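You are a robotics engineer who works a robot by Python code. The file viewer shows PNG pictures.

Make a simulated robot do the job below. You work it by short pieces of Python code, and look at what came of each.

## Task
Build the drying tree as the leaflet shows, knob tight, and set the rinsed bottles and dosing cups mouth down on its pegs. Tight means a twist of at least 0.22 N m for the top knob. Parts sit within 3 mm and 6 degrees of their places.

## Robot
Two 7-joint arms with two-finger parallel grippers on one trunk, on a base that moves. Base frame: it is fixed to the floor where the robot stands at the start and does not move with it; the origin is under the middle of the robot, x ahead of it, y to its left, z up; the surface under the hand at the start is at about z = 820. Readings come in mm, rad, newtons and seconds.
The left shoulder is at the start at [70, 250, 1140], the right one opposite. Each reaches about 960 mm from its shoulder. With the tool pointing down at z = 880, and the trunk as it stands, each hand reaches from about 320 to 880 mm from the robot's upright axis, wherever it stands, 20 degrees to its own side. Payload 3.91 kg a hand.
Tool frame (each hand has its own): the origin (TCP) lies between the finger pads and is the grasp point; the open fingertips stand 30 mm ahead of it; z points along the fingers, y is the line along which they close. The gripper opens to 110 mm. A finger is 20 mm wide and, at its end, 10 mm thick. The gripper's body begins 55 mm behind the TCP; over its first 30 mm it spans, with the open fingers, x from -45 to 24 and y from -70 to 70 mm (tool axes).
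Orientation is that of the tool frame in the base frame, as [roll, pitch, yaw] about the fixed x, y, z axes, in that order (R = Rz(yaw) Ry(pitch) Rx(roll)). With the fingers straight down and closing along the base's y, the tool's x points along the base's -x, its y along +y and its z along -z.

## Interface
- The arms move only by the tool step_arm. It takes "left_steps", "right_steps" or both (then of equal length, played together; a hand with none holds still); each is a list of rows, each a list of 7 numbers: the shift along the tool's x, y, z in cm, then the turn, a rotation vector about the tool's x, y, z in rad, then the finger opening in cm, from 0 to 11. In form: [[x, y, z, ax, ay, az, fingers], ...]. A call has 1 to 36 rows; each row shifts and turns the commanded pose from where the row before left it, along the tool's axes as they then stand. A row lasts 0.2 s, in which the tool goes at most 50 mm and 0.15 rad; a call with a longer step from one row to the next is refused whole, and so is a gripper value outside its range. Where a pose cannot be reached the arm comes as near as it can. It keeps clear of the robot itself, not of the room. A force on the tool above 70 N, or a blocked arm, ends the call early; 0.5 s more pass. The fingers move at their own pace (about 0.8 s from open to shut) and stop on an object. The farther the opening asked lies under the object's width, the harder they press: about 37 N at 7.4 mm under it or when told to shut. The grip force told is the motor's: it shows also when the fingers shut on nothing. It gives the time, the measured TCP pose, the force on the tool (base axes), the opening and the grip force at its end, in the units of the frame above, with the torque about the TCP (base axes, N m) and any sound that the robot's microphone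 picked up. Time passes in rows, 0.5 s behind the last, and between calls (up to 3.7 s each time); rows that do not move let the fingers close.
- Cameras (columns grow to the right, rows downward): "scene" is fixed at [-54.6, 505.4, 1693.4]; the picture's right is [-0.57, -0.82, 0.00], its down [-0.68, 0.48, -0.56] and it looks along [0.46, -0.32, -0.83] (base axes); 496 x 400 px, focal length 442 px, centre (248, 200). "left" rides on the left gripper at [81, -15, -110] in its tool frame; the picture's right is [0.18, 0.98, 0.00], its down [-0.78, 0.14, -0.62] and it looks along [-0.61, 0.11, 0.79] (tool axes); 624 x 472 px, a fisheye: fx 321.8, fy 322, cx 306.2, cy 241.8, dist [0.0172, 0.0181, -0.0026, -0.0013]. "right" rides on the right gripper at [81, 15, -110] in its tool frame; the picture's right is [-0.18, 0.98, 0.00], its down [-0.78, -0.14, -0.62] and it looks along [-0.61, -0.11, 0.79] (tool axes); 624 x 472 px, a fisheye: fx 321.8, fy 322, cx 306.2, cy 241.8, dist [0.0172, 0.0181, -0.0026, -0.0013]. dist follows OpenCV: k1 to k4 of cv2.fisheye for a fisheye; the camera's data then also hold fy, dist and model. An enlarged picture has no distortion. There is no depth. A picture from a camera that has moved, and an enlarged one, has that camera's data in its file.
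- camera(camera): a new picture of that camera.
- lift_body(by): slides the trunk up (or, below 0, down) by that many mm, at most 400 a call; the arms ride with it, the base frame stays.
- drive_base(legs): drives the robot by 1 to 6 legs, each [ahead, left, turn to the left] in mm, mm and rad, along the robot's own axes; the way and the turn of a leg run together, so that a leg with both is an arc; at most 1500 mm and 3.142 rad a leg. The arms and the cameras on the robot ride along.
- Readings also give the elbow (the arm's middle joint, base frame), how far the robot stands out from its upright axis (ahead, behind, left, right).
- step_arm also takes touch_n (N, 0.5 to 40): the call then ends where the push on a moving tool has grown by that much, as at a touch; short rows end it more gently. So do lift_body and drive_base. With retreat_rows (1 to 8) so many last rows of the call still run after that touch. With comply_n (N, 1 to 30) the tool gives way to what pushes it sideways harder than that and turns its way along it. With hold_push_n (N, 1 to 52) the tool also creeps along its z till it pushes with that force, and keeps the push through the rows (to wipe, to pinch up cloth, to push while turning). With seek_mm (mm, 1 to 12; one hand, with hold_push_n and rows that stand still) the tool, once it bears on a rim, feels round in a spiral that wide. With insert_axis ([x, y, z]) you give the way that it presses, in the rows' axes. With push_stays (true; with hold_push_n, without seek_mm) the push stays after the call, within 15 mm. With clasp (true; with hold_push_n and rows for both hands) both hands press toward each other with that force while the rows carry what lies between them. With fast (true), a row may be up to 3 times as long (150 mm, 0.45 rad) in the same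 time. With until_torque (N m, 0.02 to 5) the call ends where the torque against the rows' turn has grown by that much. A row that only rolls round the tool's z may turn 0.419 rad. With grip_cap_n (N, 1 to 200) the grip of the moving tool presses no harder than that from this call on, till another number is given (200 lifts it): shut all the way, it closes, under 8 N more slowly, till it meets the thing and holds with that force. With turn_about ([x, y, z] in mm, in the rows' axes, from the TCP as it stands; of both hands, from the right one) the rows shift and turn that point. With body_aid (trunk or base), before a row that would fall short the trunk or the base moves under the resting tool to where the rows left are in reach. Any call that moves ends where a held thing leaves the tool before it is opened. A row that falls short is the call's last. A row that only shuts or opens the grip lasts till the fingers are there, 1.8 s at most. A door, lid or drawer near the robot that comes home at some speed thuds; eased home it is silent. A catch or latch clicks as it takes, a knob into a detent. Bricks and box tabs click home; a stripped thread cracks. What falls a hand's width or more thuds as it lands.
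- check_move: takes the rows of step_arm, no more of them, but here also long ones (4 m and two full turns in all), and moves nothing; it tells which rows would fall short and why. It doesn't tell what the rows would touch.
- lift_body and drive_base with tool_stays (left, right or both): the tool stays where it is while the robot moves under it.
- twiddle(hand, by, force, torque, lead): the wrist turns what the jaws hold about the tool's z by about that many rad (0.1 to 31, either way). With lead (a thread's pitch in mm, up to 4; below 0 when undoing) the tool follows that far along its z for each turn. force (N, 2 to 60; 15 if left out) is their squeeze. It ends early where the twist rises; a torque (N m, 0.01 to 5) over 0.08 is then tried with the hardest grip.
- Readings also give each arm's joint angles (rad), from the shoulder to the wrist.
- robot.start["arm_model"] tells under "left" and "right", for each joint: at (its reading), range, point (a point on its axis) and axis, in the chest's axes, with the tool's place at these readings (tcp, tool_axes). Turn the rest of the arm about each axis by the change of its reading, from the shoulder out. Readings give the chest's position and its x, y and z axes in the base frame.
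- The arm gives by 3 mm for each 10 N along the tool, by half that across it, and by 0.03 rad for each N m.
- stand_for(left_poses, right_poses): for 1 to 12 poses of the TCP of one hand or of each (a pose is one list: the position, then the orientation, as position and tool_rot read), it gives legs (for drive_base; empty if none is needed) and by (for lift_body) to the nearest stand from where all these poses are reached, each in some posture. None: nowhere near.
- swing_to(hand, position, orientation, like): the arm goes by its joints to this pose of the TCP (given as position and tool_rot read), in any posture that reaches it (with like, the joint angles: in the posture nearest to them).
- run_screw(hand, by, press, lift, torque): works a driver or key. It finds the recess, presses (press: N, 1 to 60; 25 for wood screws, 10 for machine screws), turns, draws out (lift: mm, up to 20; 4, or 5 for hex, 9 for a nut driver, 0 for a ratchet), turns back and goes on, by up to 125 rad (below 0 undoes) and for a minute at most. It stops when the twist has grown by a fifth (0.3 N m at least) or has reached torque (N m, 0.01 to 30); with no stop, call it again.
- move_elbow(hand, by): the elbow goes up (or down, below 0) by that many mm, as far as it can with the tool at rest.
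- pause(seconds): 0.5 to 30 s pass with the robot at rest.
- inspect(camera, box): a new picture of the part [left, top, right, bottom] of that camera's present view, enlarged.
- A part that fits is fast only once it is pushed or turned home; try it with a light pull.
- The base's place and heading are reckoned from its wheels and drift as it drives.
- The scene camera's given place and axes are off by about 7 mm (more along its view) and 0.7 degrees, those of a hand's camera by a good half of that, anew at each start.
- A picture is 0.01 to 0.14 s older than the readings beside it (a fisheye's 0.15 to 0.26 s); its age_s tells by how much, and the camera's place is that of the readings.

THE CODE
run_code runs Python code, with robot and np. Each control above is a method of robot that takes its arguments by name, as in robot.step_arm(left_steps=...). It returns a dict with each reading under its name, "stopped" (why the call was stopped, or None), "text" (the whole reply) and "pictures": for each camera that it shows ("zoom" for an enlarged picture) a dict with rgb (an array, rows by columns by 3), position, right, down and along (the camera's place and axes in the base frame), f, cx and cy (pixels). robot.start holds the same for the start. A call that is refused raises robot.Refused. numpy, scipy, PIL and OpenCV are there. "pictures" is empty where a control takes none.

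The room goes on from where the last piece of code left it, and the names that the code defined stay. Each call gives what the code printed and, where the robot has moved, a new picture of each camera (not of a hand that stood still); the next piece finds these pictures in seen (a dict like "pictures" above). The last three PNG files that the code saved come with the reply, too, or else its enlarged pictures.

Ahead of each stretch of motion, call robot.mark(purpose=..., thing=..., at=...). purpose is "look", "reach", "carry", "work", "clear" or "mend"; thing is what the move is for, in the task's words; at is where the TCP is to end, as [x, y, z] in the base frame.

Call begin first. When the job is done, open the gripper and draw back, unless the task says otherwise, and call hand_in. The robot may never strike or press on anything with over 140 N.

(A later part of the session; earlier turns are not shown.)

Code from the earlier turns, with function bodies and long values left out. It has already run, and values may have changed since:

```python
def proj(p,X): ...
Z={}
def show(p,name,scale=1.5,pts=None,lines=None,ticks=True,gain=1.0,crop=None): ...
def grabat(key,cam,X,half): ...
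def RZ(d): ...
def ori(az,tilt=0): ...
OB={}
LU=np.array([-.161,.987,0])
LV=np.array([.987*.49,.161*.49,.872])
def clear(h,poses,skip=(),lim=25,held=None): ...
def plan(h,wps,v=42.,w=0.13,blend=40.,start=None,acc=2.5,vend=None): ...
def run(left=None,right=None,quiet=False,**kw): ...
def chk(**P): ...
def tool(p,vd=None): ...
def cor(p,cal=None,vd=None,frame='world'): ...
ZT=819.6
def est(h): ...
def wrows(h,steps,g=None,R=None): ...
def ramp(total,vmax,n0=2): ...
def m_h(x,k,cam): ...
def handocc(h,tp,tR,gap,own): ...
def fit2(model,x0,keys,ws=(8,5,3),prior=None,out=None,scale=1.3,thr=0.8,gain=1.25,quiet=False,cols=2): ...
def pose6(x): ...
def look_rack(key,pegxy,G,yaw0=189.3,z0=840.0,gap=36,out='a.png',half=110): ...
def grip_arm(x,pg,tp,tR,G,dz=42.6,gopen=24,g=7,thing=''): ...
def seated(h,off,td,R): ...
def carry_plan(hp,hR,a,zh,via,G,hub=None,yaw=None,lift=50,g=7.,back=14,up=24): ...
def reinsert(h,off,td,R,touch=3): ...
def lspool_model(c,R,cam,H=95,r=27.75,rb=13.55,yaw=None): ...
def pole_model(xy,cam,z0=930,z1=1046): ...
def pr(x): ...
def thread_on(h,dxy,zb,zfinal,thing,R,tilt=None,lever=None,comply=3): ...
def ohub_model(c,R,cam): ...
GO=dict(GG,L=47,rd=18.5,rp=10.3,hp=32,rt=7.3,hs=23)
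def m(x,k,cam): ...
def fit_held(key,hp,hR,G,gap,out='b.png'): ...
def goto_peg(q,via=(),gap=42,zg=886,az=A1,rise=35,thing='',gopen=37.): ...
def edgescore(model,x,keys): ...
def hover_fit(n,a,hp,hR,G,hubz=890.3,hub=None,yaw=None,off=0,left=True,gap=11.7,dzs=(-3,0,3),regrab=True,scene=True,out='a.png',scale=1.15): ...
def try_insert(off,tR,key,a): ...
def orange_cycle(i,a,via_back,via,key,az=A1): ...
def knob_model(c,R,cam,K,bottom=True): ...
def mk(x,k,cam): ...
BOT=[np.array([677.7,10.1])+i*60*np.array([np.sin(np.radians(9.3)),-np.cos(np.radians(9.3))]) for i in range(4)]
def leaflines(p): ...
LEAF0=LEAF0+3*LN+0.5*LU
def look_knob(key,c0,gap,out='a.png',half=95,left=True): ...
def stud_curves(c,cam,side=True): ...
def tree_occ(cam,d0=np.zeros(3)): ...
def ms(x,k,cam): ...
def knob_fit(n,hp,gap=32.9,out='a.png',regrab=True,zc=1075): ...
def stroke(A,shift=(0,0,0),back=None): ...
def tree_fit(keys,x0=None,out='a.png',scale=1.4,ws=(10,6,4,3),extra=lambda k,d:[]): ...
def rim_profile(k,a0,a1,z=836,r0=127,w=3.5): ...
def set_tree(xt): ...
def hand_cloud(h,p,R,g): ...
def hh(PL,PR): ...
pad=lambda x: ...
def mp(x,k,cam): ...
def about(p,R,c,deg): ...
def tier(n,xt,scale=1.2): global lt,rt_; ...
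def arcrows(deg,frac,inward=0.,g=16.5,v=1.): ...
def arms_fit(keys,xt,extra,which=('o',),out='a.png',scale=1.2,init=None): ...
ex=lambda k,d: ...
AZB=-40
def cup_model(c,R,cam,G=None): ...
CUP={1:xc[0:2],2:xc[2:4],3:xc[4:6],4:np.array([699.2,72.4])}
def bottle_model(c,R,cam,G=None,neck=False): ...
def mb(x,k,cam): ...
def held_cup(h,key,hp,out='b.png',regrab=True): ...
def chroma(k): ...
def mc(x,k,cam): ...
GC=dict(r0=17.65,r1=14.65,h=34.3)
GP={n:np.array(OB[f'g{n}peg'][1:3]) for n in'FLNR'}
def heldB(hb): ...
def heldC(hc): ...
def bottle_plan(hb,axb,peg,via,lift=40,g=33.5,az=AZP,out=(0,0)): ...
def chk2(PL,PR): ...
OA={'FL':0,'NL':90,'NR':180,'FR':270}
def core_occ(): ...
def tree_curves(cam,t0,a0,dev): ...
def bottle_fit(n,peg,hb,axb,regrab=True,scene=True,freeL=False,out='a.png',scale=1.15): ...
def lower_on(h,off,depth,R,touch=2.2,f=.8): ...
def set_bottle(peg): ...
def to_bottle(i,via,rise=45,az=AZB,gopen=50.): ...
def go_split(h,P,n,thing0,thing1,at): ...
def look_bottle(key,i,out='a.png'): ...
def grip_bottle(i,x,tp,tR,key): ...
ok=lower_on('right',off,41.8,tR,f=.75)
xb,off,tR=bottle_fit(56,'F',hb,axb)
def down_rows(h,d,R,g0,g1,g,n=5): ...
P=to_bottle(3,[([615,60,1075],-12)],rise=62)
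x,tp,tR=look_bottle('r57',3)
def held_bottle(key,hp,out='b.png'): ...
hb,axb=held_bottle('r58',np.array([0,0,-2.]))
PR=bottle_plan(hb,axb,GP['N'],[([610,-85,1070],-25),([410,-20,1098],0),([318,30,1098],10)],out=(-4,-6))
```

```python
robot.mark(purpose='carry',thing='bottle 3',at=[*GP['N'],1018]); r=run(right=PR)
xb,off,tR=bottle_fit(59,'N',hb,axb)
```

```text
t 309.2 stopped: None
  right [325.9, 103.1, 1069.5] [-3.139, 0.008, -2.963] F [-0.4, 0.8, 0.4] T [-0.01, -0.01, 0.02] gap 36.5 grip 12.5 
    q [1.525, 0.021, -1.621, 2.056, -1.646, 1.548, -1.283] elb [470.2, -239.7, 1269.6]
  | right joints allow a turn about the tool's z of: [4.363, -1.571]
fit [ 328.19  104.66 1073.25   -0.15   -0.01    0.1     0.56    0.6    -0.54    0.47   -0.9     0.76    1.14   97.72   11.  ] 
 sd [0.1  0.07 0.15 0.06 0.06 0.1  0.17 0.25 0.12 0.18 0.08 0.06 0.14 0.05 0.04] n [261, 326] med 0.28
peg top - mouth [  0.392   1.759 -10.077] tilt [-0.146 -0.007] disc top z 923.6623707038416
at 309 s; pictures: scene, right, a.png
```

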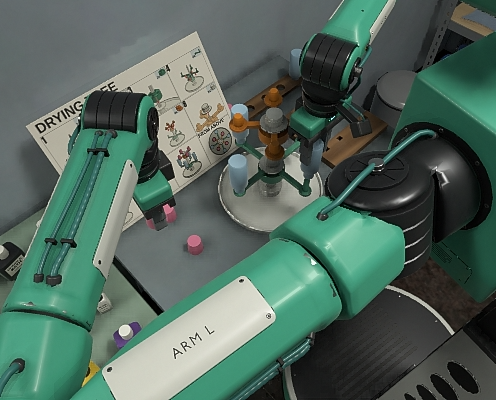

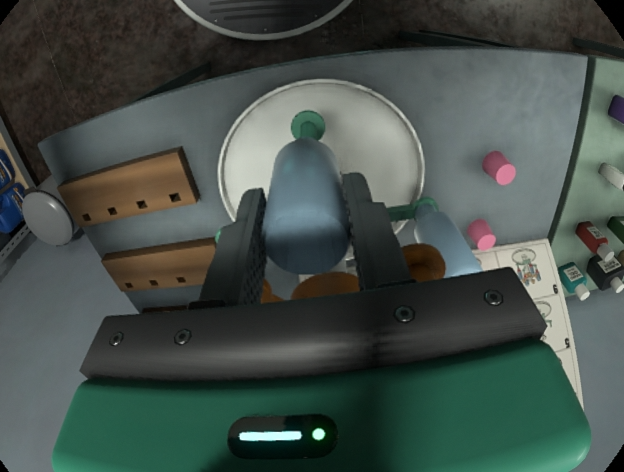

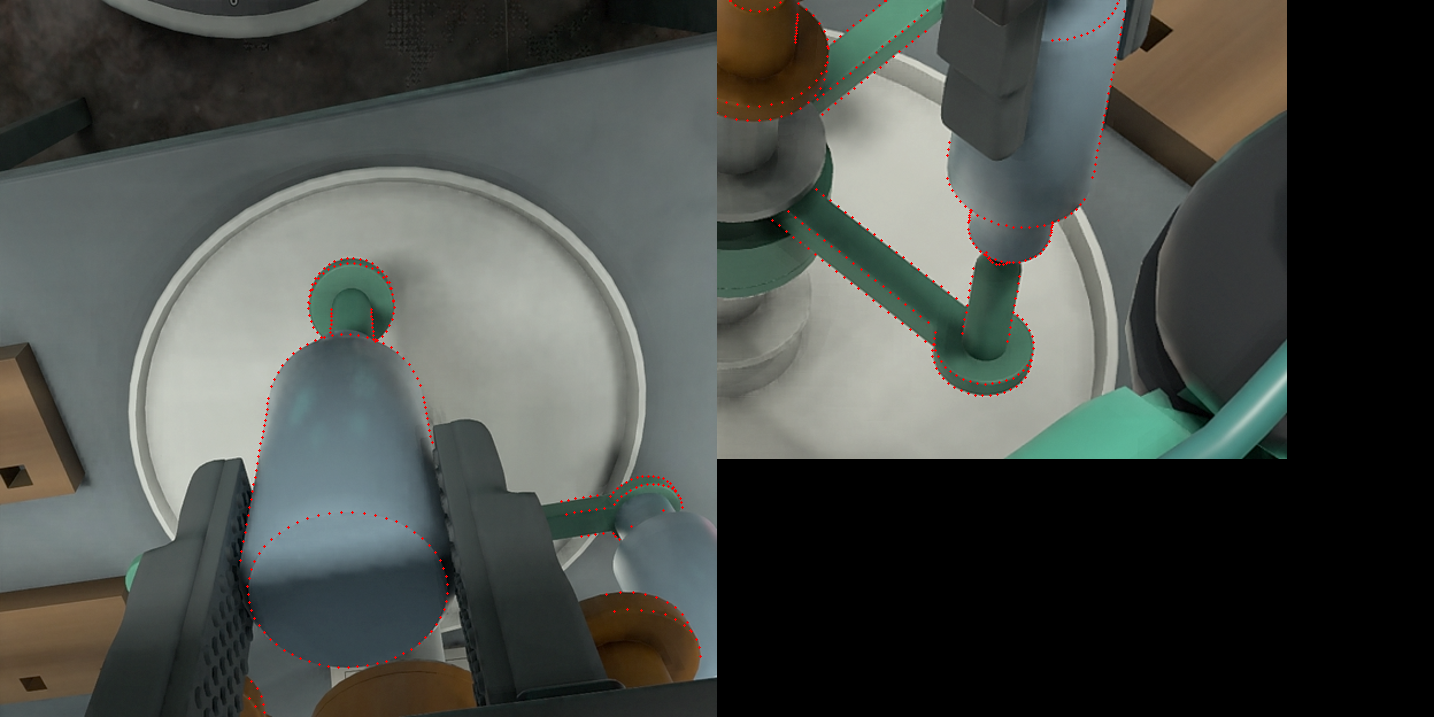

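```python
ok=lower_on('right',off,41.8,tR,f=.6); print(ok)
xb,off,tR=bottle_fit(60,'N',hb,axb)
```

```text
t 313.0 stopped: stopped in row 16 (right hand): the force on the tool changed by as much as was asked; the commanded pose now lies on the row's line, as far along as the tool got
  right [326.0, 105.3, 1016.7] [-3.141, 0.008, -2.963] F [0.1, 0.3, 0.6] T [0.03, -0.04, 0.02] gap 36.5 grip 12.2 
    q [1.456, 0.016, -1.717, 2.03, -1.751, 1.491, -1.29] elb [467.5, -235.1, 1240.5]
  | right joints allow a turn about the tool's z of: [4.363, -1.745]
  | stopped in row 16 (right hand): the force on the tool changed by as much as was asked; the commanded pose now lies on the row's line, as far along as the tool got
went down 52.2 expected 51.9 rows 18
True
fit [ 328.58  106.37 1020.16   -0.18   -0.16    0.      0.65    0.3    -0.29    1.3    -1.11   -0.21    0.18   97.71   11.02] 
 sd [0.13 0.12 0.19 0.06 0.06 0.14 0.19 0.3  0.17 0.28 0.12 0.11 0.19 0.05 0.04] n [198, 255] med 0.27
peg top - mouth [-0.813 -0.428 41.555] tilt [-0.178 -0.161] disc top z 922.2216971113992
at 313 s; pictures: scene, right, a.png
```

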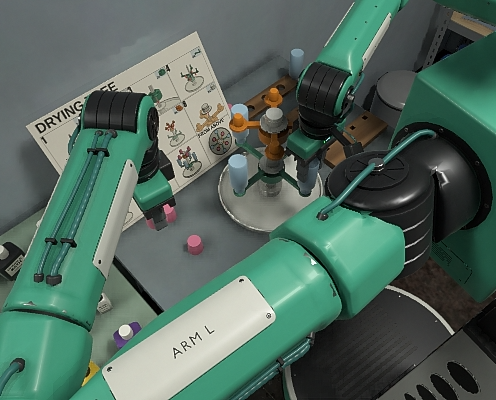

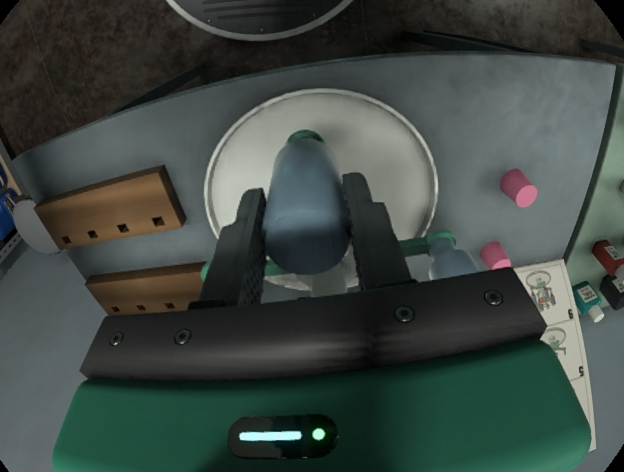

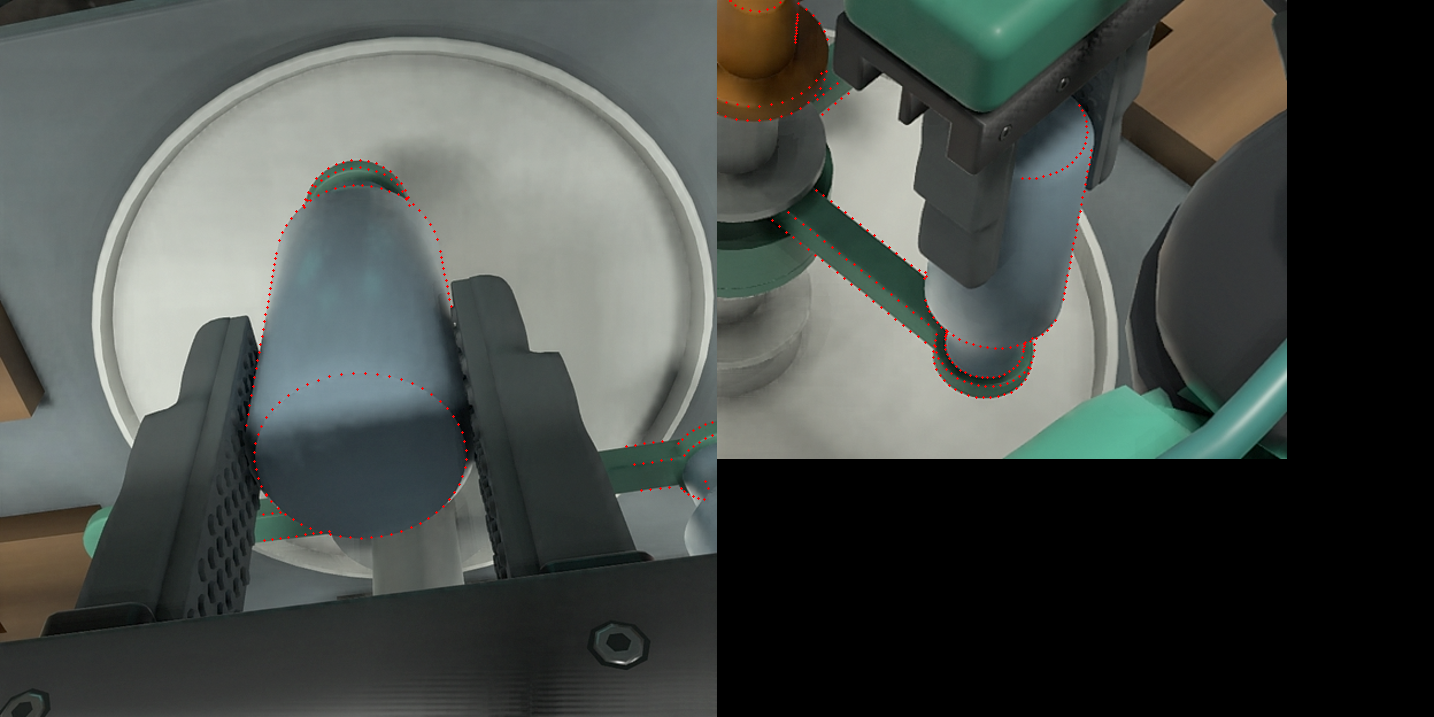

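```python
def to_bottle(i,via,rise=45,az=AZB,gopen=50.):
    e=est('right'); P=[e,(e[0],e[1],gopen)]; q=BOT[i-1]+[-.6,0]
    P+=plan('right',[(e[0]+[0,0,rise],e[1],gopen)]+[(p,ori(z),54) for p,z in via]+[(np.r_[q,1010],ori(az),54),(np.r_[q,959],ori(az),54)],start=P[-1],blend=[18]+[55]*len(via)+[28],v=42,w=.14)[1:]+[(np.r_[q,957],ori(az),54)]
    c=clear('right',P[2:],lim=20); print(len(P),c); chk(right=P); assert not c or c[0][0]>3.5
    return P
set_bottle('N')
P=to_bottle(4,[([362,60,1135],5),([630,-120,1085],-30)],rise=88)
robot.mark(purpose='reach',thing='bottle 4',at=[*BOT[3],917]); r=run(right=P)
x,tp,tR=look_bottle('r61',4); assert fit2.med<.6 and np.abs((x[:3]-tp)[:2]).max()<5
hb,axb=grip_bottle(4,x,tp,tR,'r62'); assert abs(hb[0])<4 and np.abs(axb[:2]).max()<.02
PR=bottle_plan(hb,axb,GP['R'],[([620,-120,1065],-22),([470,-25,1098],8)],out=(2,-5))
cl=clear('right',PR[4:],held=heldB(hb),lim=22); assert not cl or cl[0][0]>6
robot.mark(purpose='carry',thing='bottle 4',at=[*GP['R'],1020]); r=run(right=PR)
xb,off,tR=bottle_fit(63,'R',hb,axb)
```

```text
21 [(5.3, 'BN', 'finger', 1), (11.1, 'b4', 'finger', 18), (16.3, 'oNRpeg', 'body', 0), (17.2, 'oNLpeg', 'body', 0)]
every row is in reach
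t 317.6 stopped: None
  right [705.6, -169.0, 952.6] [-3.14, -0.004, 2.442] F [-0.1, -0.2, -0.3] T [0.01, 0.05, 0.01] gap 54.8 grip 0.0 
    q [1.372, 0.464, -1.618, 1.223, -1.691, 1.382, -1.667] elb [429.4, -411.4, 1214.7]
  | right joints allow a turn about the tool's z of: [4.712, -1.222]
fit [ 706.76 -166.22  918.37   -0.1     0.02] 
 sd [0.09 0.08 0.21 0.07 0.08] n [129] med 0.23
top - tcp [  0.693   3.769 -35.777]
t 319.9 stopped: None
  right [704.9, -166.0, 919.1] [3.141, -0.006, 2.442] F [1.0, 0.3, -0.8] T [-0.02, -0.02, -0.01] gap 36.5 grip 14.7 
    q [1.326, 0.44, -1.63, 1.178, -1.712, 1.335, -1.679] elb [427.6, -403.0, 1199.4]
  | left_mean force: [0.01, -0.1, 0.02]
  | right_mean force: [-0.01, 0.15, -0.07]
  | right joints allow a turn about the tool's z of: [4.712, -1.222]
fit [ 706.85 -166.87  917.6    -0.24    0.18] 
 sd [0.07 0.09 0.14 0.07 0.06] n [119] med 0.23
bottle in hand [-1.359  0.159  0.842] axis [-0.006 -0.005  1.   ]
18 [(10.5, 'gRpeg', 'held', 13)]
every row is in reach
t 323.5 stopped: None
  right [442.9, 27.0, 1070.7] [-3.133, 0.001, -2.969] F [-0.6, -0.1, -0.7] T [0.02, 0.0, -0.02] gap 36.5 grip 14.1 
    q [1.527, 0.286, -1.593, 1.967, -1.628, 1.559, -1.634] elb [460.1, -343.5, 1269.1]
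  | right joints allow a turn about the tool's z of: [4.712, -1.222]
fit [ 442.73   27.42 1071.92   -0.59   -0.54    0.3     0.37    0.27   -0.06    0.92   -0.92   -0.25    0.95   97.7    11.  ] 
 sd [0.1  0.06 0.14 0.06 0.08 0.09 0.15 0.27 0.13 0.21 0.03 0.04 0.09 0.05 0.05] n [421, 430] med 0.27
peg top - mouth [ 1.104 -1.493 -9.726] tilt [-0.586 -0.543] disc top z 922.7088548813807
at 324 s; pictures: scene, right, b.png, a.png
```

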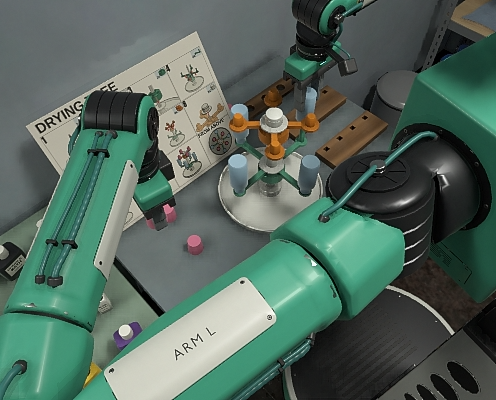

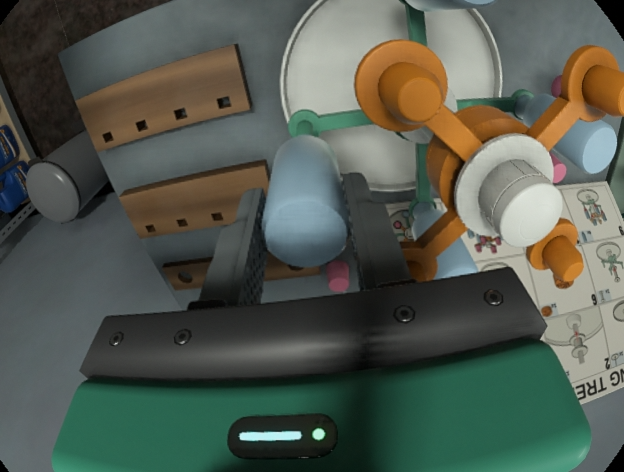

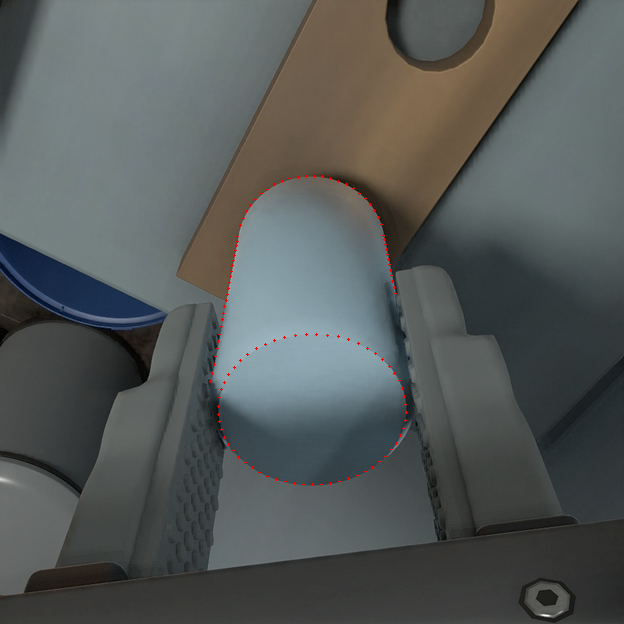

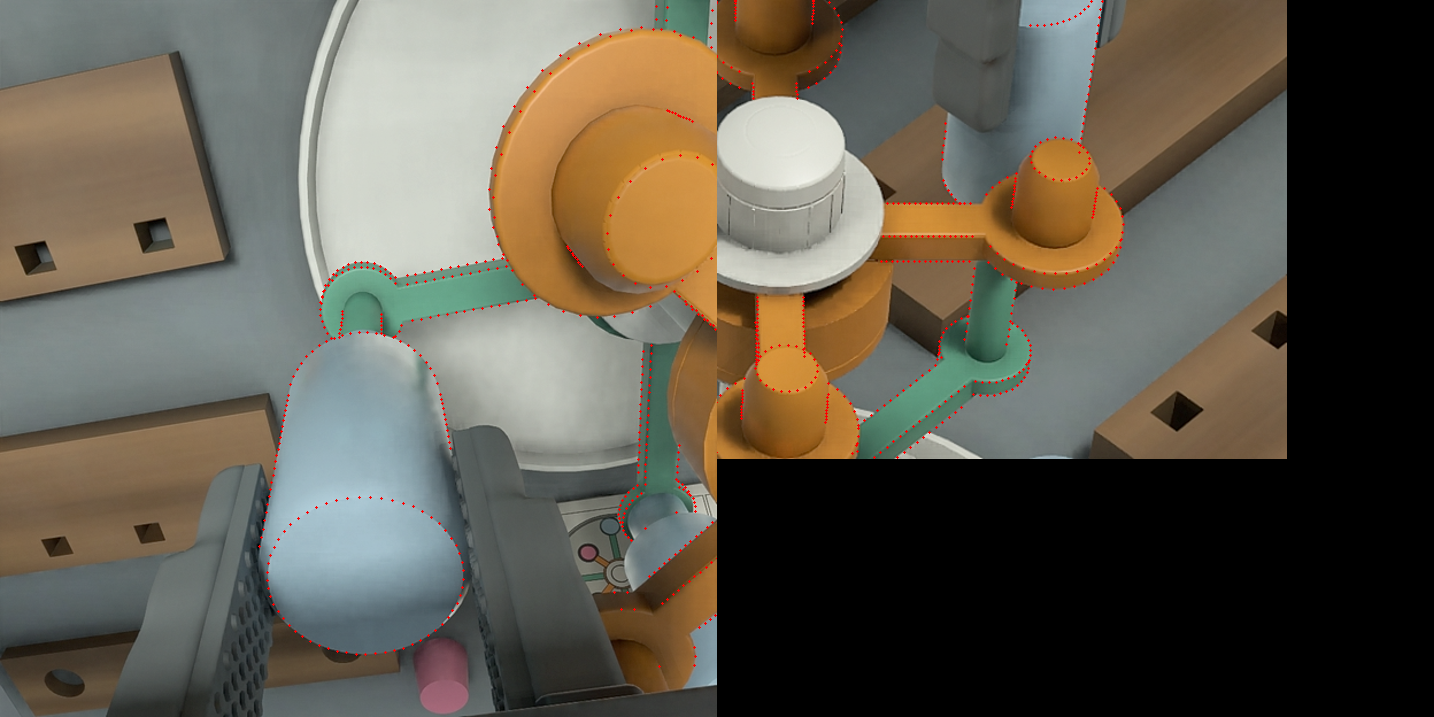

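```python
ok=lower_on('right',off,41.8,tR,f=.65); print(ok)
xb,off,tR=bottle_fit(64,'R',hb,axb)
set_bottle('R')
def cup_grip(c,az,t):
    R=ori(az,t); return np.r_[c,ZT+17]-R[:,2]*26,R
for t in(10,15,20,25,30):
    row=[]
    for az in(-100,-80,-60,10,25,40,55,70,85,100,115):
        p,R=cup_grip(CUP[4],az,t if az>-30 else -t); c=clear('right',[(p,R,44)],skip=('c4','table'),lim=40); row.append(f'{az}:{c[0][0]:.0f}{c[0][1][:4]}/{c[0][2][:4]}')
    print(t,' '.join(row))
```

```text
t 327.4 stopped: stopped in row 17 (right hand): the force on the tool changed by as much as was asked; the commanded pose now lies on the row's line, as far along as the tool got
  right [444.3, 27.0, 1019.9] [-3.133, -0.001, -2.969] F [0.2, -0.4, 1.6] T [-0.02, -0.03, -0.02] gap 36.5 grip 13.8 
    q [1.457, 0.284, -1.66, 1.946, -1.721, 1.504, -1.642] elb [459.3, -343.1, 1244.7]
  | right joints allow a turn about the tool's z of: [4.712, -1.222]
  | stopped in row 17 (right hand): the force on the tool changed by as much as was asked; the commanded pose now lies on the row's line, as far along as the tool got
went down 51.8 expected 51.5 rows 18
True
fit [ 443.88   27.29 1020.56   -0.45   -0.46    0.07    0.49    0.01   -0.31    1.18   -0.94    0.41    1.5    97.7    11.02] 
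 sd [0.09 0.06 0.11 0.05 0.06 0.11 0.17 0.31 0.15 0.31 0.06 0.04 0.12 0.05 0.04] n [264, 438] med 0.27
peg top - mouth [-0.131 -1.63  41.028] tilt [-0.452 -0.462] disc top z 922.1033500750117
10 -100:12leaf/cam -80:-1leaf/cam -60:-2leaf/cam 10:-3brac/fing 25:-2leaf/body 40:-1leaf/body 55:-1leaf/body 70:7leaf/body 85:14leaf/wris 100:15leaf/wris 115:8brac/fing
15 -100:8leaf/cam -80:-2leaf/cam -60:-2leaf/cam 10:-2brac/fing 25:-1leaf/body 40:-1leaf/body 55:4leaf/body 70:12leaf/body 85:22brac/fing 100:16brac/fing 115:8wall/wris
20 -100:8leaf/cam -80:-2leaf/cam -60:-5wall/wris 10:-2brac/fing 25:-2leaf/body 40:0leaf/body 55:8leaf/body 70:17leaf/body 85:21brac/fing 100:15brac/fing 115:2wall/wris
25 -100:11leaf/cam -80:0leaf/cam -60:-12wall/wris 10:-2leaf/body 25:-2leaf/body 40:3leaf/body 55:12leaf/body 70:20brac/fing 85:20brac/fing 100:14brac/fing 115:-4wall/wris
30 -100:18leaf/cam -80:14brac/fing -60:-20wall/wris 10:-2brac/fing 25:-2leaf/body 40:5leaf/body 55:14brac/fing 70:20brac/fing 85:19brac/fing 100:14brac/fing 115:-9wall/wris
at 327 s; pictures: scene, right, a.png
```

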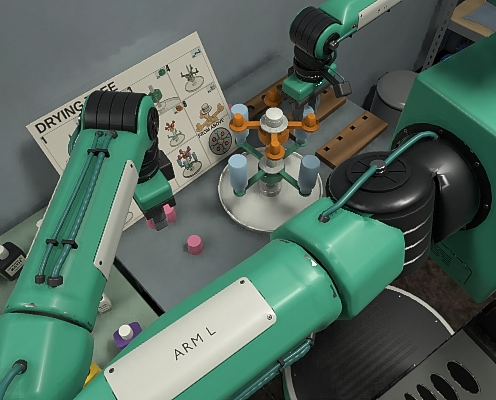

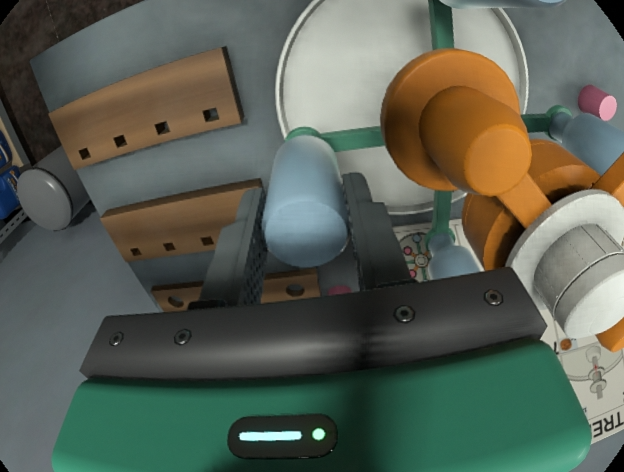

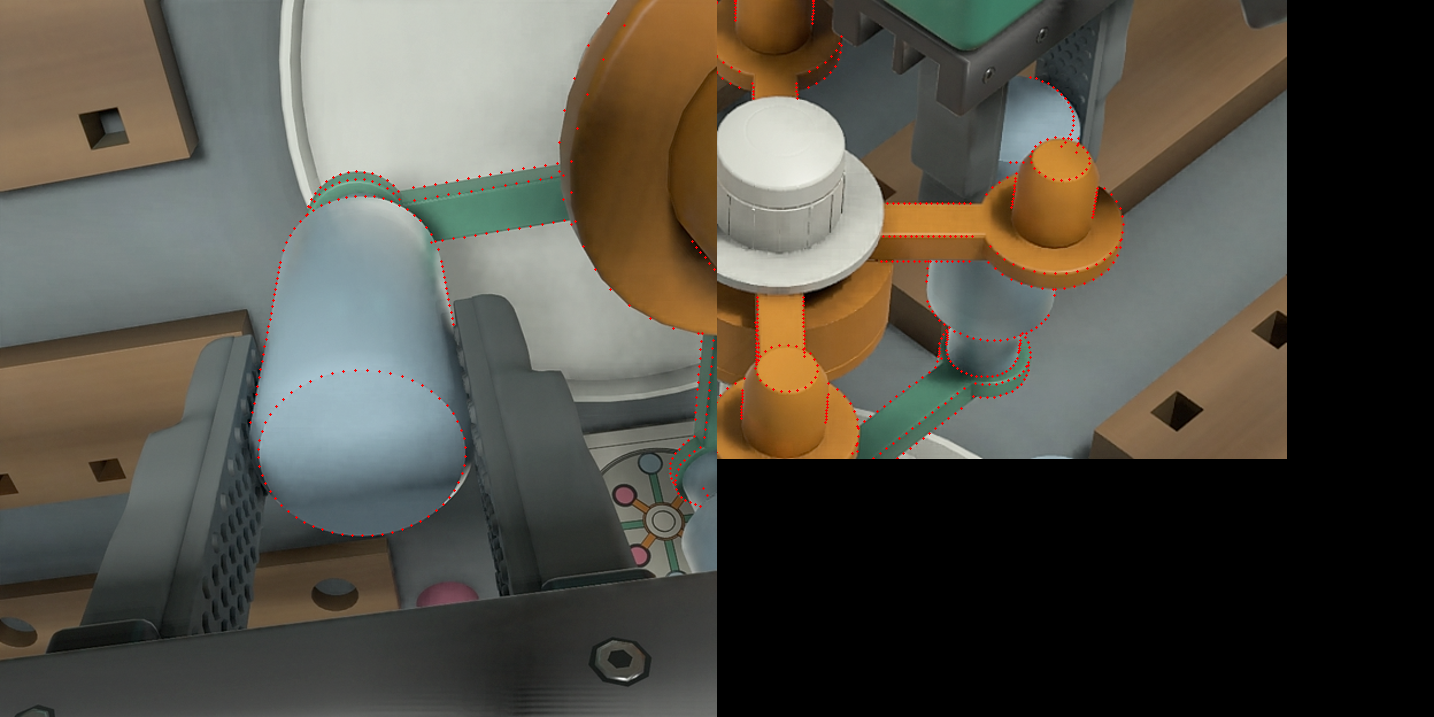

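```python
OP={n:np.array(OB[f'o{n}peg'][1:3]) for n in OA}; print(OP)
OB['lbase']=('box',*(RZ(9.3)[:2,:2]@[690,210.7]),9.3,98,212.5,ZT,823)
AZ4,T4=64,25; p4,R4=cup_grip(CUP[4],AZ4,T4); u4=R4[:,2]
er=est('right'); PR=[er,(er[0],er[1],50.)]
PR+=plan('right',[(er[0]+[0,0,62],er[1],50),([540,-25,1085],ori(32,10),50),(p4-u4*120+[0,-8,0],R4,50),(p4-u4*36,R4,50)],start=PR[-1],blend=[18,55,35],v=40,w=.14)[1:]+[(p4-u4*34,R4,50)]
print(len(PR),clear('right',PR[2:]+[(p4,R4,44)],lim=25)); chk(right=PR+[(p4,R4,44)])
hc,axc=held_cup('left','l65',np.array([-2,0,42.]),out='b.png')
def cup_plan(h,hc,peg,via,Rp,lift=None,g=29.):
    pH=np.r_[OP[peg],1075+7.5]-Rp@hc; e=est(h); e=(e[0],e[1],g); W=[]; bl=[]
    if lift is not None: W+=[(e[0]+lift,e[1],g)]; bl=[22]
    W+=[(p,R,g) for p,R in via]; bl+=[55]*len(via)
    d=(W[-1][0] if W else e[0])-pH; d=np.r_[d[:2]/np.linalg.norm(d[:2])*8,28]
    P=plan(h,W+[(pH+d,Rp,g),(pH+[0,0,5],Rp,g)],start=e,blend=bl+[14],v=40,w=.14)+[(pH+[0,0,2],Rp,g),(pH,Rp,g)]
    c=clear(h,P[1:],held=heldC(hc),lim=22); print(len(P),c); return P
PL=cup_plan('left',hc,'FL',[([430,270,1158],ori(-90))],ori(-90))
PL=[PL[0]]*5+PL; print(hh(PL,PR)); chk2(PL,PR)
```

```text
{'FL': array([466.573, 181.638]), 'NL': array([367.484, 164.559]), 'NR': array([384.564,  65.469]), 'FR': array([483.653,  82.549])}
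17 [(4.5, 'c4', 'finger', 15), (4.9, 'BR', 'finger', 0), (9.1, 'table', 'finger', 15), (16.3, 'oFRpeg', 'body', 0), (17.9, 'brack', 'finger', 15), (17.9, 'leaflet', 'body', 15), (18.1, 'oFRdisc', 'finger', 2), (18.3, 'oNRpeg', 'body', 0), (18.9, 'lbase', 'finger', 15), (22.5, 'oNRdisc', 'finger', 0), (23.6, 'oFRpeg', 'finger', 2), (24.9, 'oFRpeg', 'boss', 0)]
right hand would fall short: row 11, 12, 13, 17 (row 11: joint 7 at its end (1 is at the shoulder); short by 6.0 mm and 0.017 rad; another posture of the arm reaches the last pose; with body_aid the robot looks for a place from which the rows are in reach)
[283. 331. 332. 332. 332. 332. 247.] [np.float64(-1.8), np.float64(0.1), np.float64(0.1), np.float64(0.1), np.float64(0.1), np.float64(0.2), np.float64(11.2)]
fit [-0.02  0.05  0.4  -0.45  0.12] 
 sd [0.08 0.03 0.13 0.11 0.1 ] n [82] med 0.17
cup in hand [-1.991  0.172 42.397] axis [0.002 0.008 1.   ] world [ 342.826  423.404 1075.655]
13 [(11.8, 'oFLpeg', 'held', 11), (20.2, 'oFLpeg', 'finger', 11)]
[302. 302. 302. 302. 310. 336. 356. 354. 335. 314. 298. 282. 255. 218. 198. 193. 192. 192.]
right hand would fall short: row 11, 12, 13 (row 11: joint 7 at its end (1 is at the shoulder); short by 6.0 mm and 0.017 rad; another posture of the arm reaches the last pose; with body_aid the robot looks for a place from which the rows are in reach)
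at 327 s; pictures: scene, b.png
```

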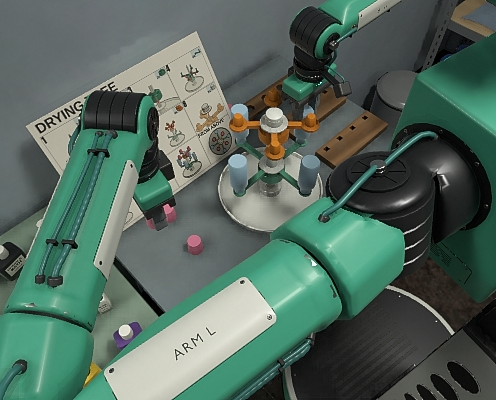

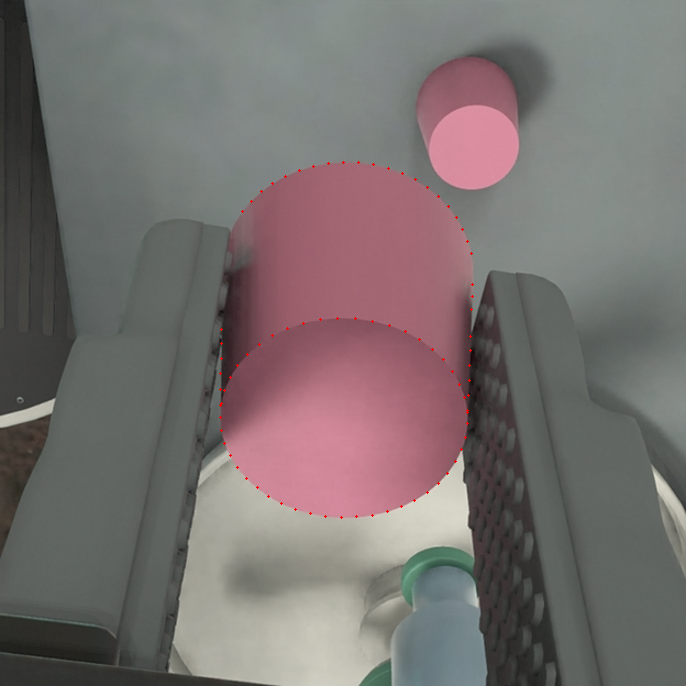

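```python
def reach4(az,t):
    p4,R4=cup_grip(CUP[4],az,t); u4=R4[:,2]; PR=[er,(er[0],er[1],50.)]
    PR+=plan('right',[(er[0]+[0,0,62],er[1],50),([540,-25,1085],ori(28,10),50),(p4-u4*120+[0,-8,0],ori(az-4,t),50),(p4-u4*36,R4,50)],start=PR[-1],blend=[18,55,35],v=40,w=.14)[1:]+[(p4-u4*34,R4,50)]
    return PR,p4,R4
for az,t in((60,25),(58,27),(56,28),(54,30)):
    P,p4,R4=reach4(az,t); print(az,t,len(P),clear('right',P[6:]+[(p4,R4,44)],lim=20,skip=('c4','table'))); chk(right=P+[(p4-R4[:,2]*17,R4,44),(p4,R4,44),(p4,RZ(3)@R4,44)])
```

```text
60 25 16 [(14.8, 'leaflet', 'body', 10), (16.3, 'brack', 'finger', 10), (18.1, 'lbase', 'finger', 10)]
right hand would fall short: row 12, 13, 14, 16, 17, 18 (row 12: joint 7 at its end (1 is at the shoulder); short by 14.0 mm and 0.017 rad; another posture of the arm reaches the last pose; with body_aid the robot looks for a place from which the rows are in reach)
58 27 16 [(15.1, 'leaflet', 'body', 10), (15.3, 'brack', 'finger', 10), (18.0, 'lbase', 'finger', 10)]
right hand would fall short: row 13, 14, 16, 17, 18 (row 13: joint 7 at its end (1 is at the shoulder); short by 4.0 mm and 0.0 rad; another posture of the arm reaches the last pose; with body_aid the robot looks for a place from which the rows are in reach)
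56 28 16 [(14.4, 'brack', 'finger', 10), (14.4, 'leaflet', 'body', 10), (17.8, 'lbase', 'finger', 10)]
right hand would fall short: row 17, 18 (row 17: joint 7 at its end (1 is at the shoulder); short by 9.0 mm and 0.0 rad; another posture of the arm reaches the last pose; with body_aid the robot looks for a place from which the rows are in reach)
54 30 16 [(13.4, 'brack', 'finger', 10), (14.5, 'leaflet', 'body', 10), (17.7, 'lbase', 'finger', 10)]
every row is in reach
at 327 s; pictures: scene
```

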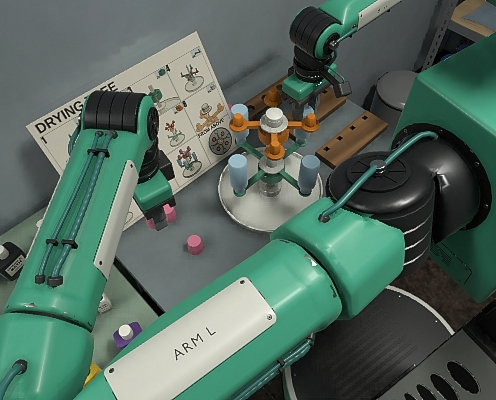

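```python
AZ4,T4=53,31; PR,p4,R4=reach4(AZ4,T4); print(clear('right',PR[2:]+[(p4,R4,44)],lim=20))
assert chk2(PL,PR)
robot.mark(purpose='clear',thing='bottle 4',at=PR[4][0].tolist()); r=run(right=PR[:2],quiet=True); print(r['right_finger_gap'])
robot.mark(purpose='carry',thing='dosing cup 1 (left hand); the right hand reaches for dosing cup 2',at=[*OP['FL'],1096])
r=run(left=PL[2:],right=PR[1:])
def cup_fit(h,n,peg,hc,axc,regrab=True,scene=True,out='a.png',scale=1.1,zc=1075):
    ks=[f'{h[0]}{n}']+([f's{n}'] if scene else []); pk=np.r_[OP[peg],zc]
    if regrab:
        est(h); grabat(ks[0],h,pk+[0,0,2],115)
        if scene: grabat(ks[1],'scene',pk,22)
    tp,tR=tool(Z[ks[0]]); a0=OA[peg]
    def m(x,k,cam,part='both'):
        d=x[10:13] if k[0]!='s' else np.zeros(3); c,R=pose6([*x[:5],0]); cm=cam+d
        o,oc=cup_model(c,R,cm); oc+=[('c',c,R,GC['r0']-1.2,0,7)]
        o2,oc2,tg=tree_curves(cm,'o',a0,x[5:10]); m.tg=tg
        return (o+o2 if part=='both' else o2 if part=='tree' else o),oc+oc2+handocc(h,tp+x[10:13],tR,32,k[0]!='s'),d
    up=-(tR@axc); x=np.r_[tp+tR@hc,np.degrees(-up[1]),np.degrees(up[0]),np.zeros(8)]
    def mh(d,k,cam):
        y=x.copy(); y[10:13]=d; y[:3]+=d; return m(y,k,cam,'tree')
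    cand=[fit2(mh,d0,ks[:1],ws=(14,8,4),prior=lambda d:d/1.5,quiet=True) for d0 in([0,0,0],[0,0,1.5],[0,0,-1.5])]
    x[10:13]=max(cand,key=lambda d:edgescore(mh,d,ks[:1])); x[:3]+=x[10:13]; x0=x.copy()
    x=fit2(m,x,ks,ws=(8,5,3,2.5),thr=.6,prior=lambda x:np.r_[(x[:3]-x[10:13]-x0[:3]+x0[10:13])/1.,(x[3:5]-x0[3:5])/1.5,x[5:10]/[.3,.3,.4,1.5,.7],x[10:13]/1.5],out=out,scale=scale)
    c,R=pose6([*x[:5],0]); m(x,ks[0],tp); pb,Rg=m.tg; top=pb+Rg@[0,0,GO['hp']]; off=top-c
    print('peg top - cup mouth',off,'tilt',x[3:5],'disc top z',(pb+Rg@[0,0,GO['d1']])[2]); return x,off,tR
def look_cup(h,key,i,gap=50,out='b.png'):
    est(h); c0=np.r_[CUP[i],ZT]; grabat(key,h,c0+[0,0,18],85); tp,tR=tool(Z[key]); k2=chroma(key)
    def m(x,k,cam):
        o,oc=cup_model(np.array(x),np.eye(3),cam); return o,oc+handocc(h,tp,tR,gap,True),np.zeros(3)
    pri=lambda x:(x-c0)/2
    cand=[fit2(m,c0+d,[k2],ws=(24,12,6,3),prior=pri,thr=.5,quiet=True) for d in([0,0,0],[0,0,2],[0,0,-2])]
    x=fit2(m,max(cand,key=lambda x:edgescore(m,x,[k2])),[key],ws=(3,),prior=pri,thr=.5,out=out,scale=1.0); print('cup - tcp',x-tp); return x,tp,tR
xl,offL,tRL=cup_fit('left',66,'FL',hc,axc)
xr,tpR,tRR=look_cup('right','r66',4)
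```

```text
[(4.5, 'c4', 'finger', 14), (4.9, 'BR', 'finger', 0), (8.4, 'table', 'finger', 14), (12.9, 'brack', 'finger', 14), (14.5, 'leaflet', 'body', 14), (16.4, 'oFRpeg', 'body', 0), (17.4, 'oFRdisc', 'finger', 2), (17.6, 'lbase', 'finger', 14), (18.4, 'oNRpeg', 'body', 0)]
every row is in reach
50.8
t 332.1 stopped: None
  left [467.0, 184.5, 1123.0] [-3.142, -0.001, 1.572] F [0.3, 0.2, -0.3] T [0.0, 0.02, -0.01] gap 31.9 grip 14.6 
    q [1.419, 0.824, -1.292, 2.161, 1.573, -1.766, -0.248] elb [352.7, 532.9, 1244.2]
  right [679.7, 49.0, 887.2] [3.136, 0.546, -2.221] F [0.3, 0.8, -0.3] T [0.02, 0.01, -0.01] gap 50.8 grip 0.1 
    q [1.239, 0.274, -1.677, 1.321, -1.97, 0.771, -2.896] elb [439.5, -340.4, 1155.3]
  | left joints allow a turn about the tool's z of: [2.618, -3.142]
  | right joints allow a turn about the tool's z of: [6.283, -0.175]
fit [ 466.48  183.27 1082.35    0.04   -0.35   -0.27   -0.48    0.22    0.2     0.85   -1.14    1.1     0.11] 
 sd [0.09 0.08 0.11 0.13 0.16 0.06 0.18 0.18 0.22 0.22 0.04 0.08 0.11] n [438, 157] med 0.45
peg top - cup mouth [ 0.459 -1.65  -7.768] tilt [ 0.043 -0.349] disc top z 1052.2812091614028
fit [697.21  75.46 820.02] 
 sd [0.11 0.12 0.1 ] n [92] med 0.28
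cup - tcp [ 16.975  25.635 -67.368]
at 332 s; pictures: scene, right, left, a.png, b.png
```

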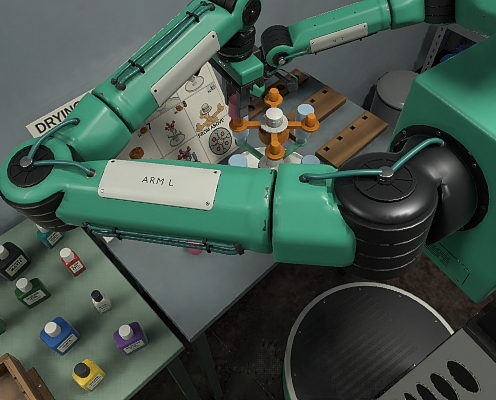

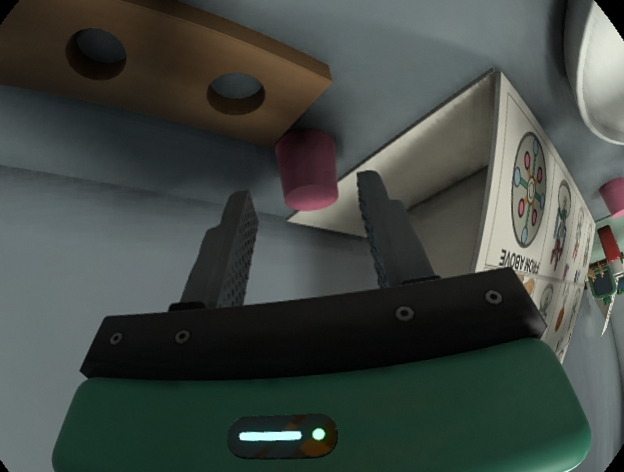

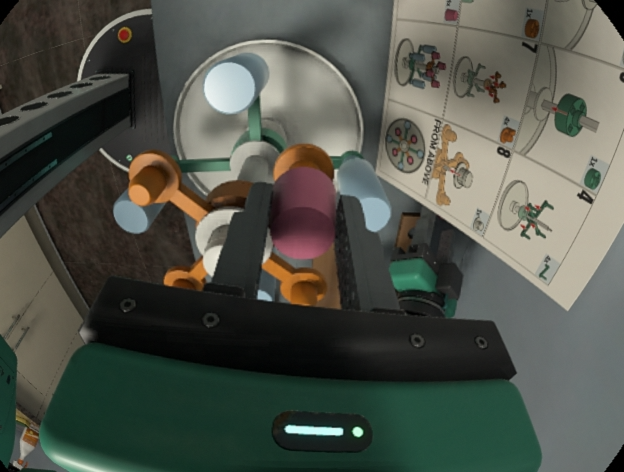

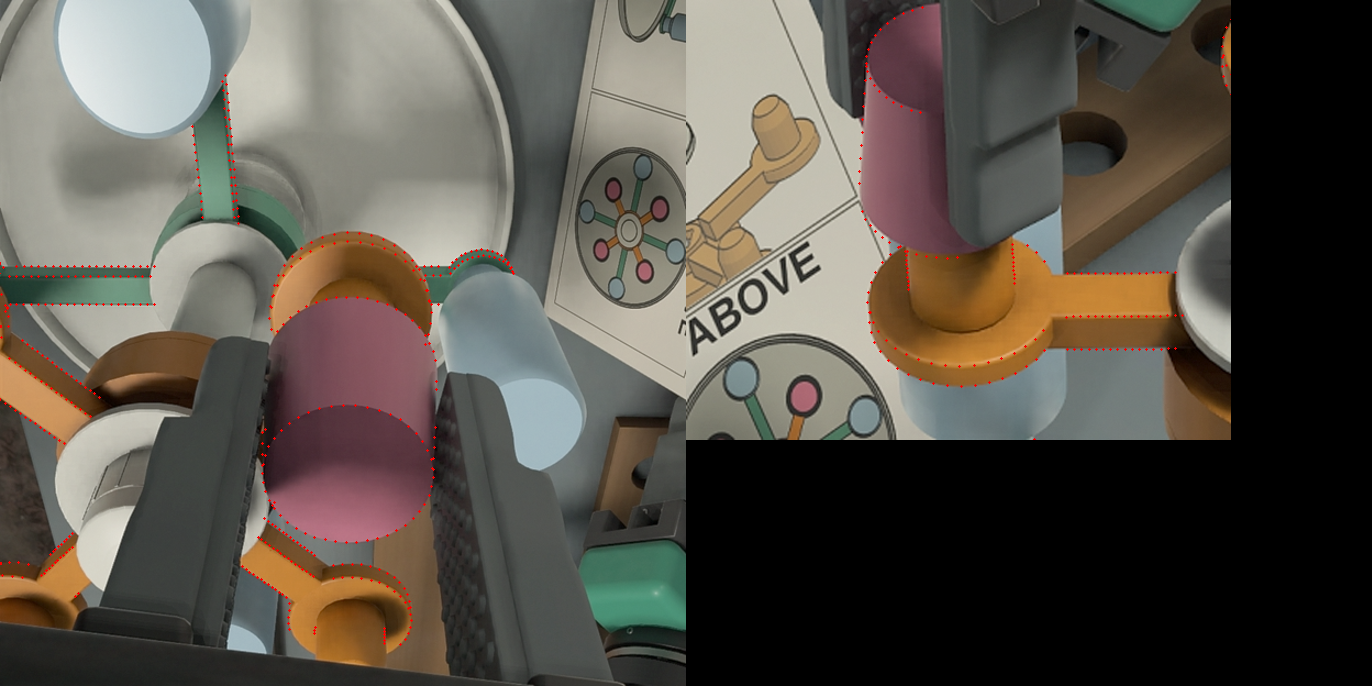

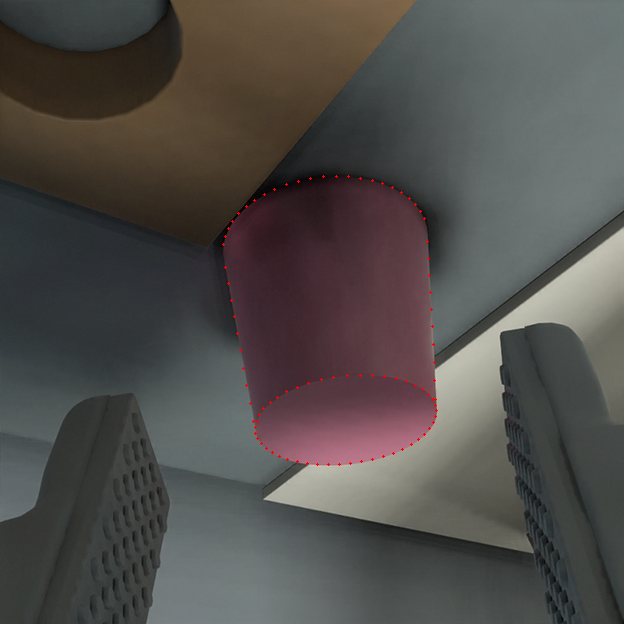

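```python
grabat('r66lf','right',LEAF0+LV*70,120); C=cor(Z['r66lf'])
edge=np.array([LEAF0+LV*v for v in range(0,200,10)])
show(Z['r66lf'],'a.png',1.2,lines=[proj(C,edge),(proj(C,edge-LU*5),(0,0,255,255))],gain=1.3)
def mq(x,k,cam):
    o,oc=cup_model(np.array(x),np.eye(3),cam); return o,oc,np.zeros(3)
c0=np.r_[698,74,ZT]
for k in('r49','r50','r31cup'): print(k,fit2(mq,c0,[chroma(k)],ws=(24,12,6,3),prior=lambda x:(x-c0)/[4,4,.3],thr=.5,quiet=True))
u4=tRR[:,2]; pg4=xr+[0,0,17]-u4*26; print(pg4,pg4-tpR,clear('right',[(pg4,tRR,44)],lim=20,skip=('c4',)))
```

```text
r49 [695.509  71.756 819.348]
r50 [696.255  72.507 819.078]
r31cup [699.448  72.668 819.022]
[689.151  64.629 859.241] [  8.918  14.804 -28.147] [(8.7, 'table', 'finger', 0), (11.5, 'leaflet', 'body', 0), (12.4, 'brack', 'finger', 0), (15.9, 'lbase', 'finger', 0)]
at 332 s; pictures: a.png
```

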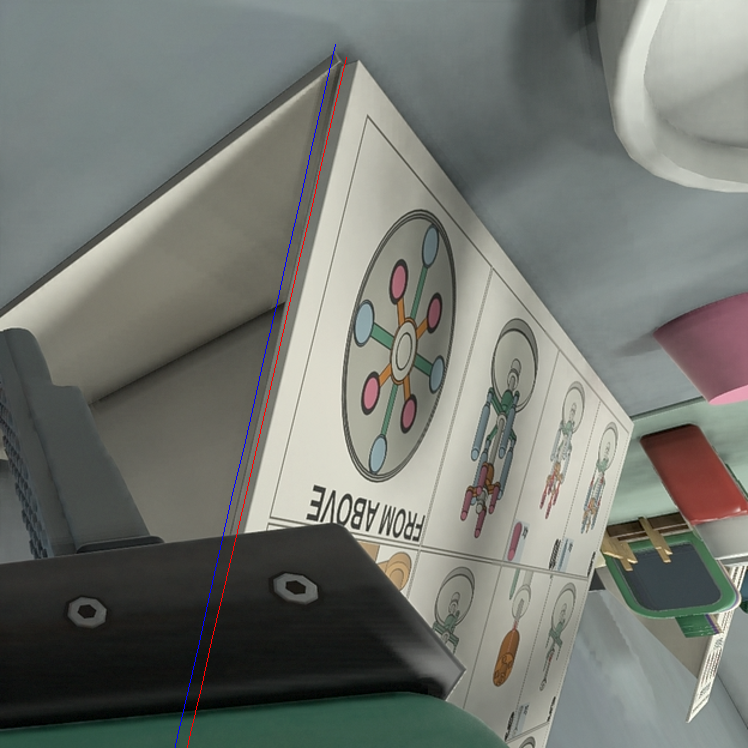

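```python
def lower_rows(h,off,depth,R,f=.7):
    dx,dy,dz=off; tot=-dz+depth; mid=ramp(tot-1.5,4.9,1); st=[[dx*f*a,dy*f*a,-s] for s,a in zip(mid,[.6,.4]+[0]*40)]
    st[-1][2]=min(st[-1][2]+1.0,-1.2); st+=[[0,0,-1.1]]*6; return wrows(h,st,R=R),tot
rl,tot=lower_rows('left',offL,22.3,tRL)
d=pg4-tpR; fr=ramp(1,4.9/np.linalg.norm(d),1); rr=[]
for f,gg in zip(fr,np.linspace(49,42,len(fr))): rr+=wrows('right',[d*f],g=gg,R=tRR)
print(len(rl),len(rr)); z0=est('left')[0][2]
robot.mark(purpose='carry',thing='dosing cup 1 (left hand); the right hand reaches for dosing cup 2',at=[*OP['FL'],1094])
r=run(left=rl,right=rr,touch_n=2.2); print('left went down',z0-est('left')[0][2],tot)
xl,offL,tRL=cup_fit('left',67,'FL',hc,axc,zc=1062)
xr,tpR,tRR=look_cup('right','r67',4,gap=42); print('cup mid in tool',tRR.T@(xr+[0,0,17]-tpR))
```

```text
13 8
t 335.3 stopped: stopped in row 13 (left hand): the force on the tool changed by as much as was asked; the commanded pose now lies on the row's line, as far along as the tool got
  left [465.9, 181.2, 1093.0] [-3.142, -0.001, 1.572] F [0.1, 0.1, 0.8] T [0.0, 0.0, 0.0] gap 31.9 grip 14.3 
    q [1.367, 0.822, -1.323, 2.164, 1.504, -1.728, -0.253] elb [353.7, 528.5, 1227.0]
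  right [691.1, 63.7, 858.3] [3.138, 0.544, -2.219] F [-0.4, 0.1, -1.0] T [-0.07, -0.02, 0.0] gap 42.4 grip 0.0 
    q [1.204, 0.209, -1.684, 1.208, -1.955, 0.733, -2.948] elb [435.0, -313.6, 1136.4]
  | left joints allow a turn about the tool's z of: [2.618, -3.316]
  | right joints allow a turn about the tool's z of: [6.283, 0.0]
  | stopped in row 13 (left hand): the force on the tool changed by as much as was asked; the commanded pose now lies on the row's line, as far along as the tool got
left went down 32.37321963729096 30.068046745429502
fit [ 467.15  180.88 1051.67   -0.35   -0.37   -0.08   -0.36    0.28    0.3     0.87    0.49    1.19    1.44] 
 sd [0.18 0.17 0.12 0.24 0.28 0.08 0.21 0.21 0.26 0.3  0.06 0.1  0.14] n [284, 131] med 0.55
peg top - cup mouth [-0.278  1.029 22.947] tilt [-0.348 -0.371] disc top z 1052.3191836391538
fit [697.26  73.96 819.25] 
 sd [0.08 0.08 0.06] n [92] med 0.23
cup - tcp [  6.453   9.686 -39.491]
cup mid in tool [ 1.694  0.595 25.26 ]
at 335 s; pictures: scene, right, left, a.png, b.png
```

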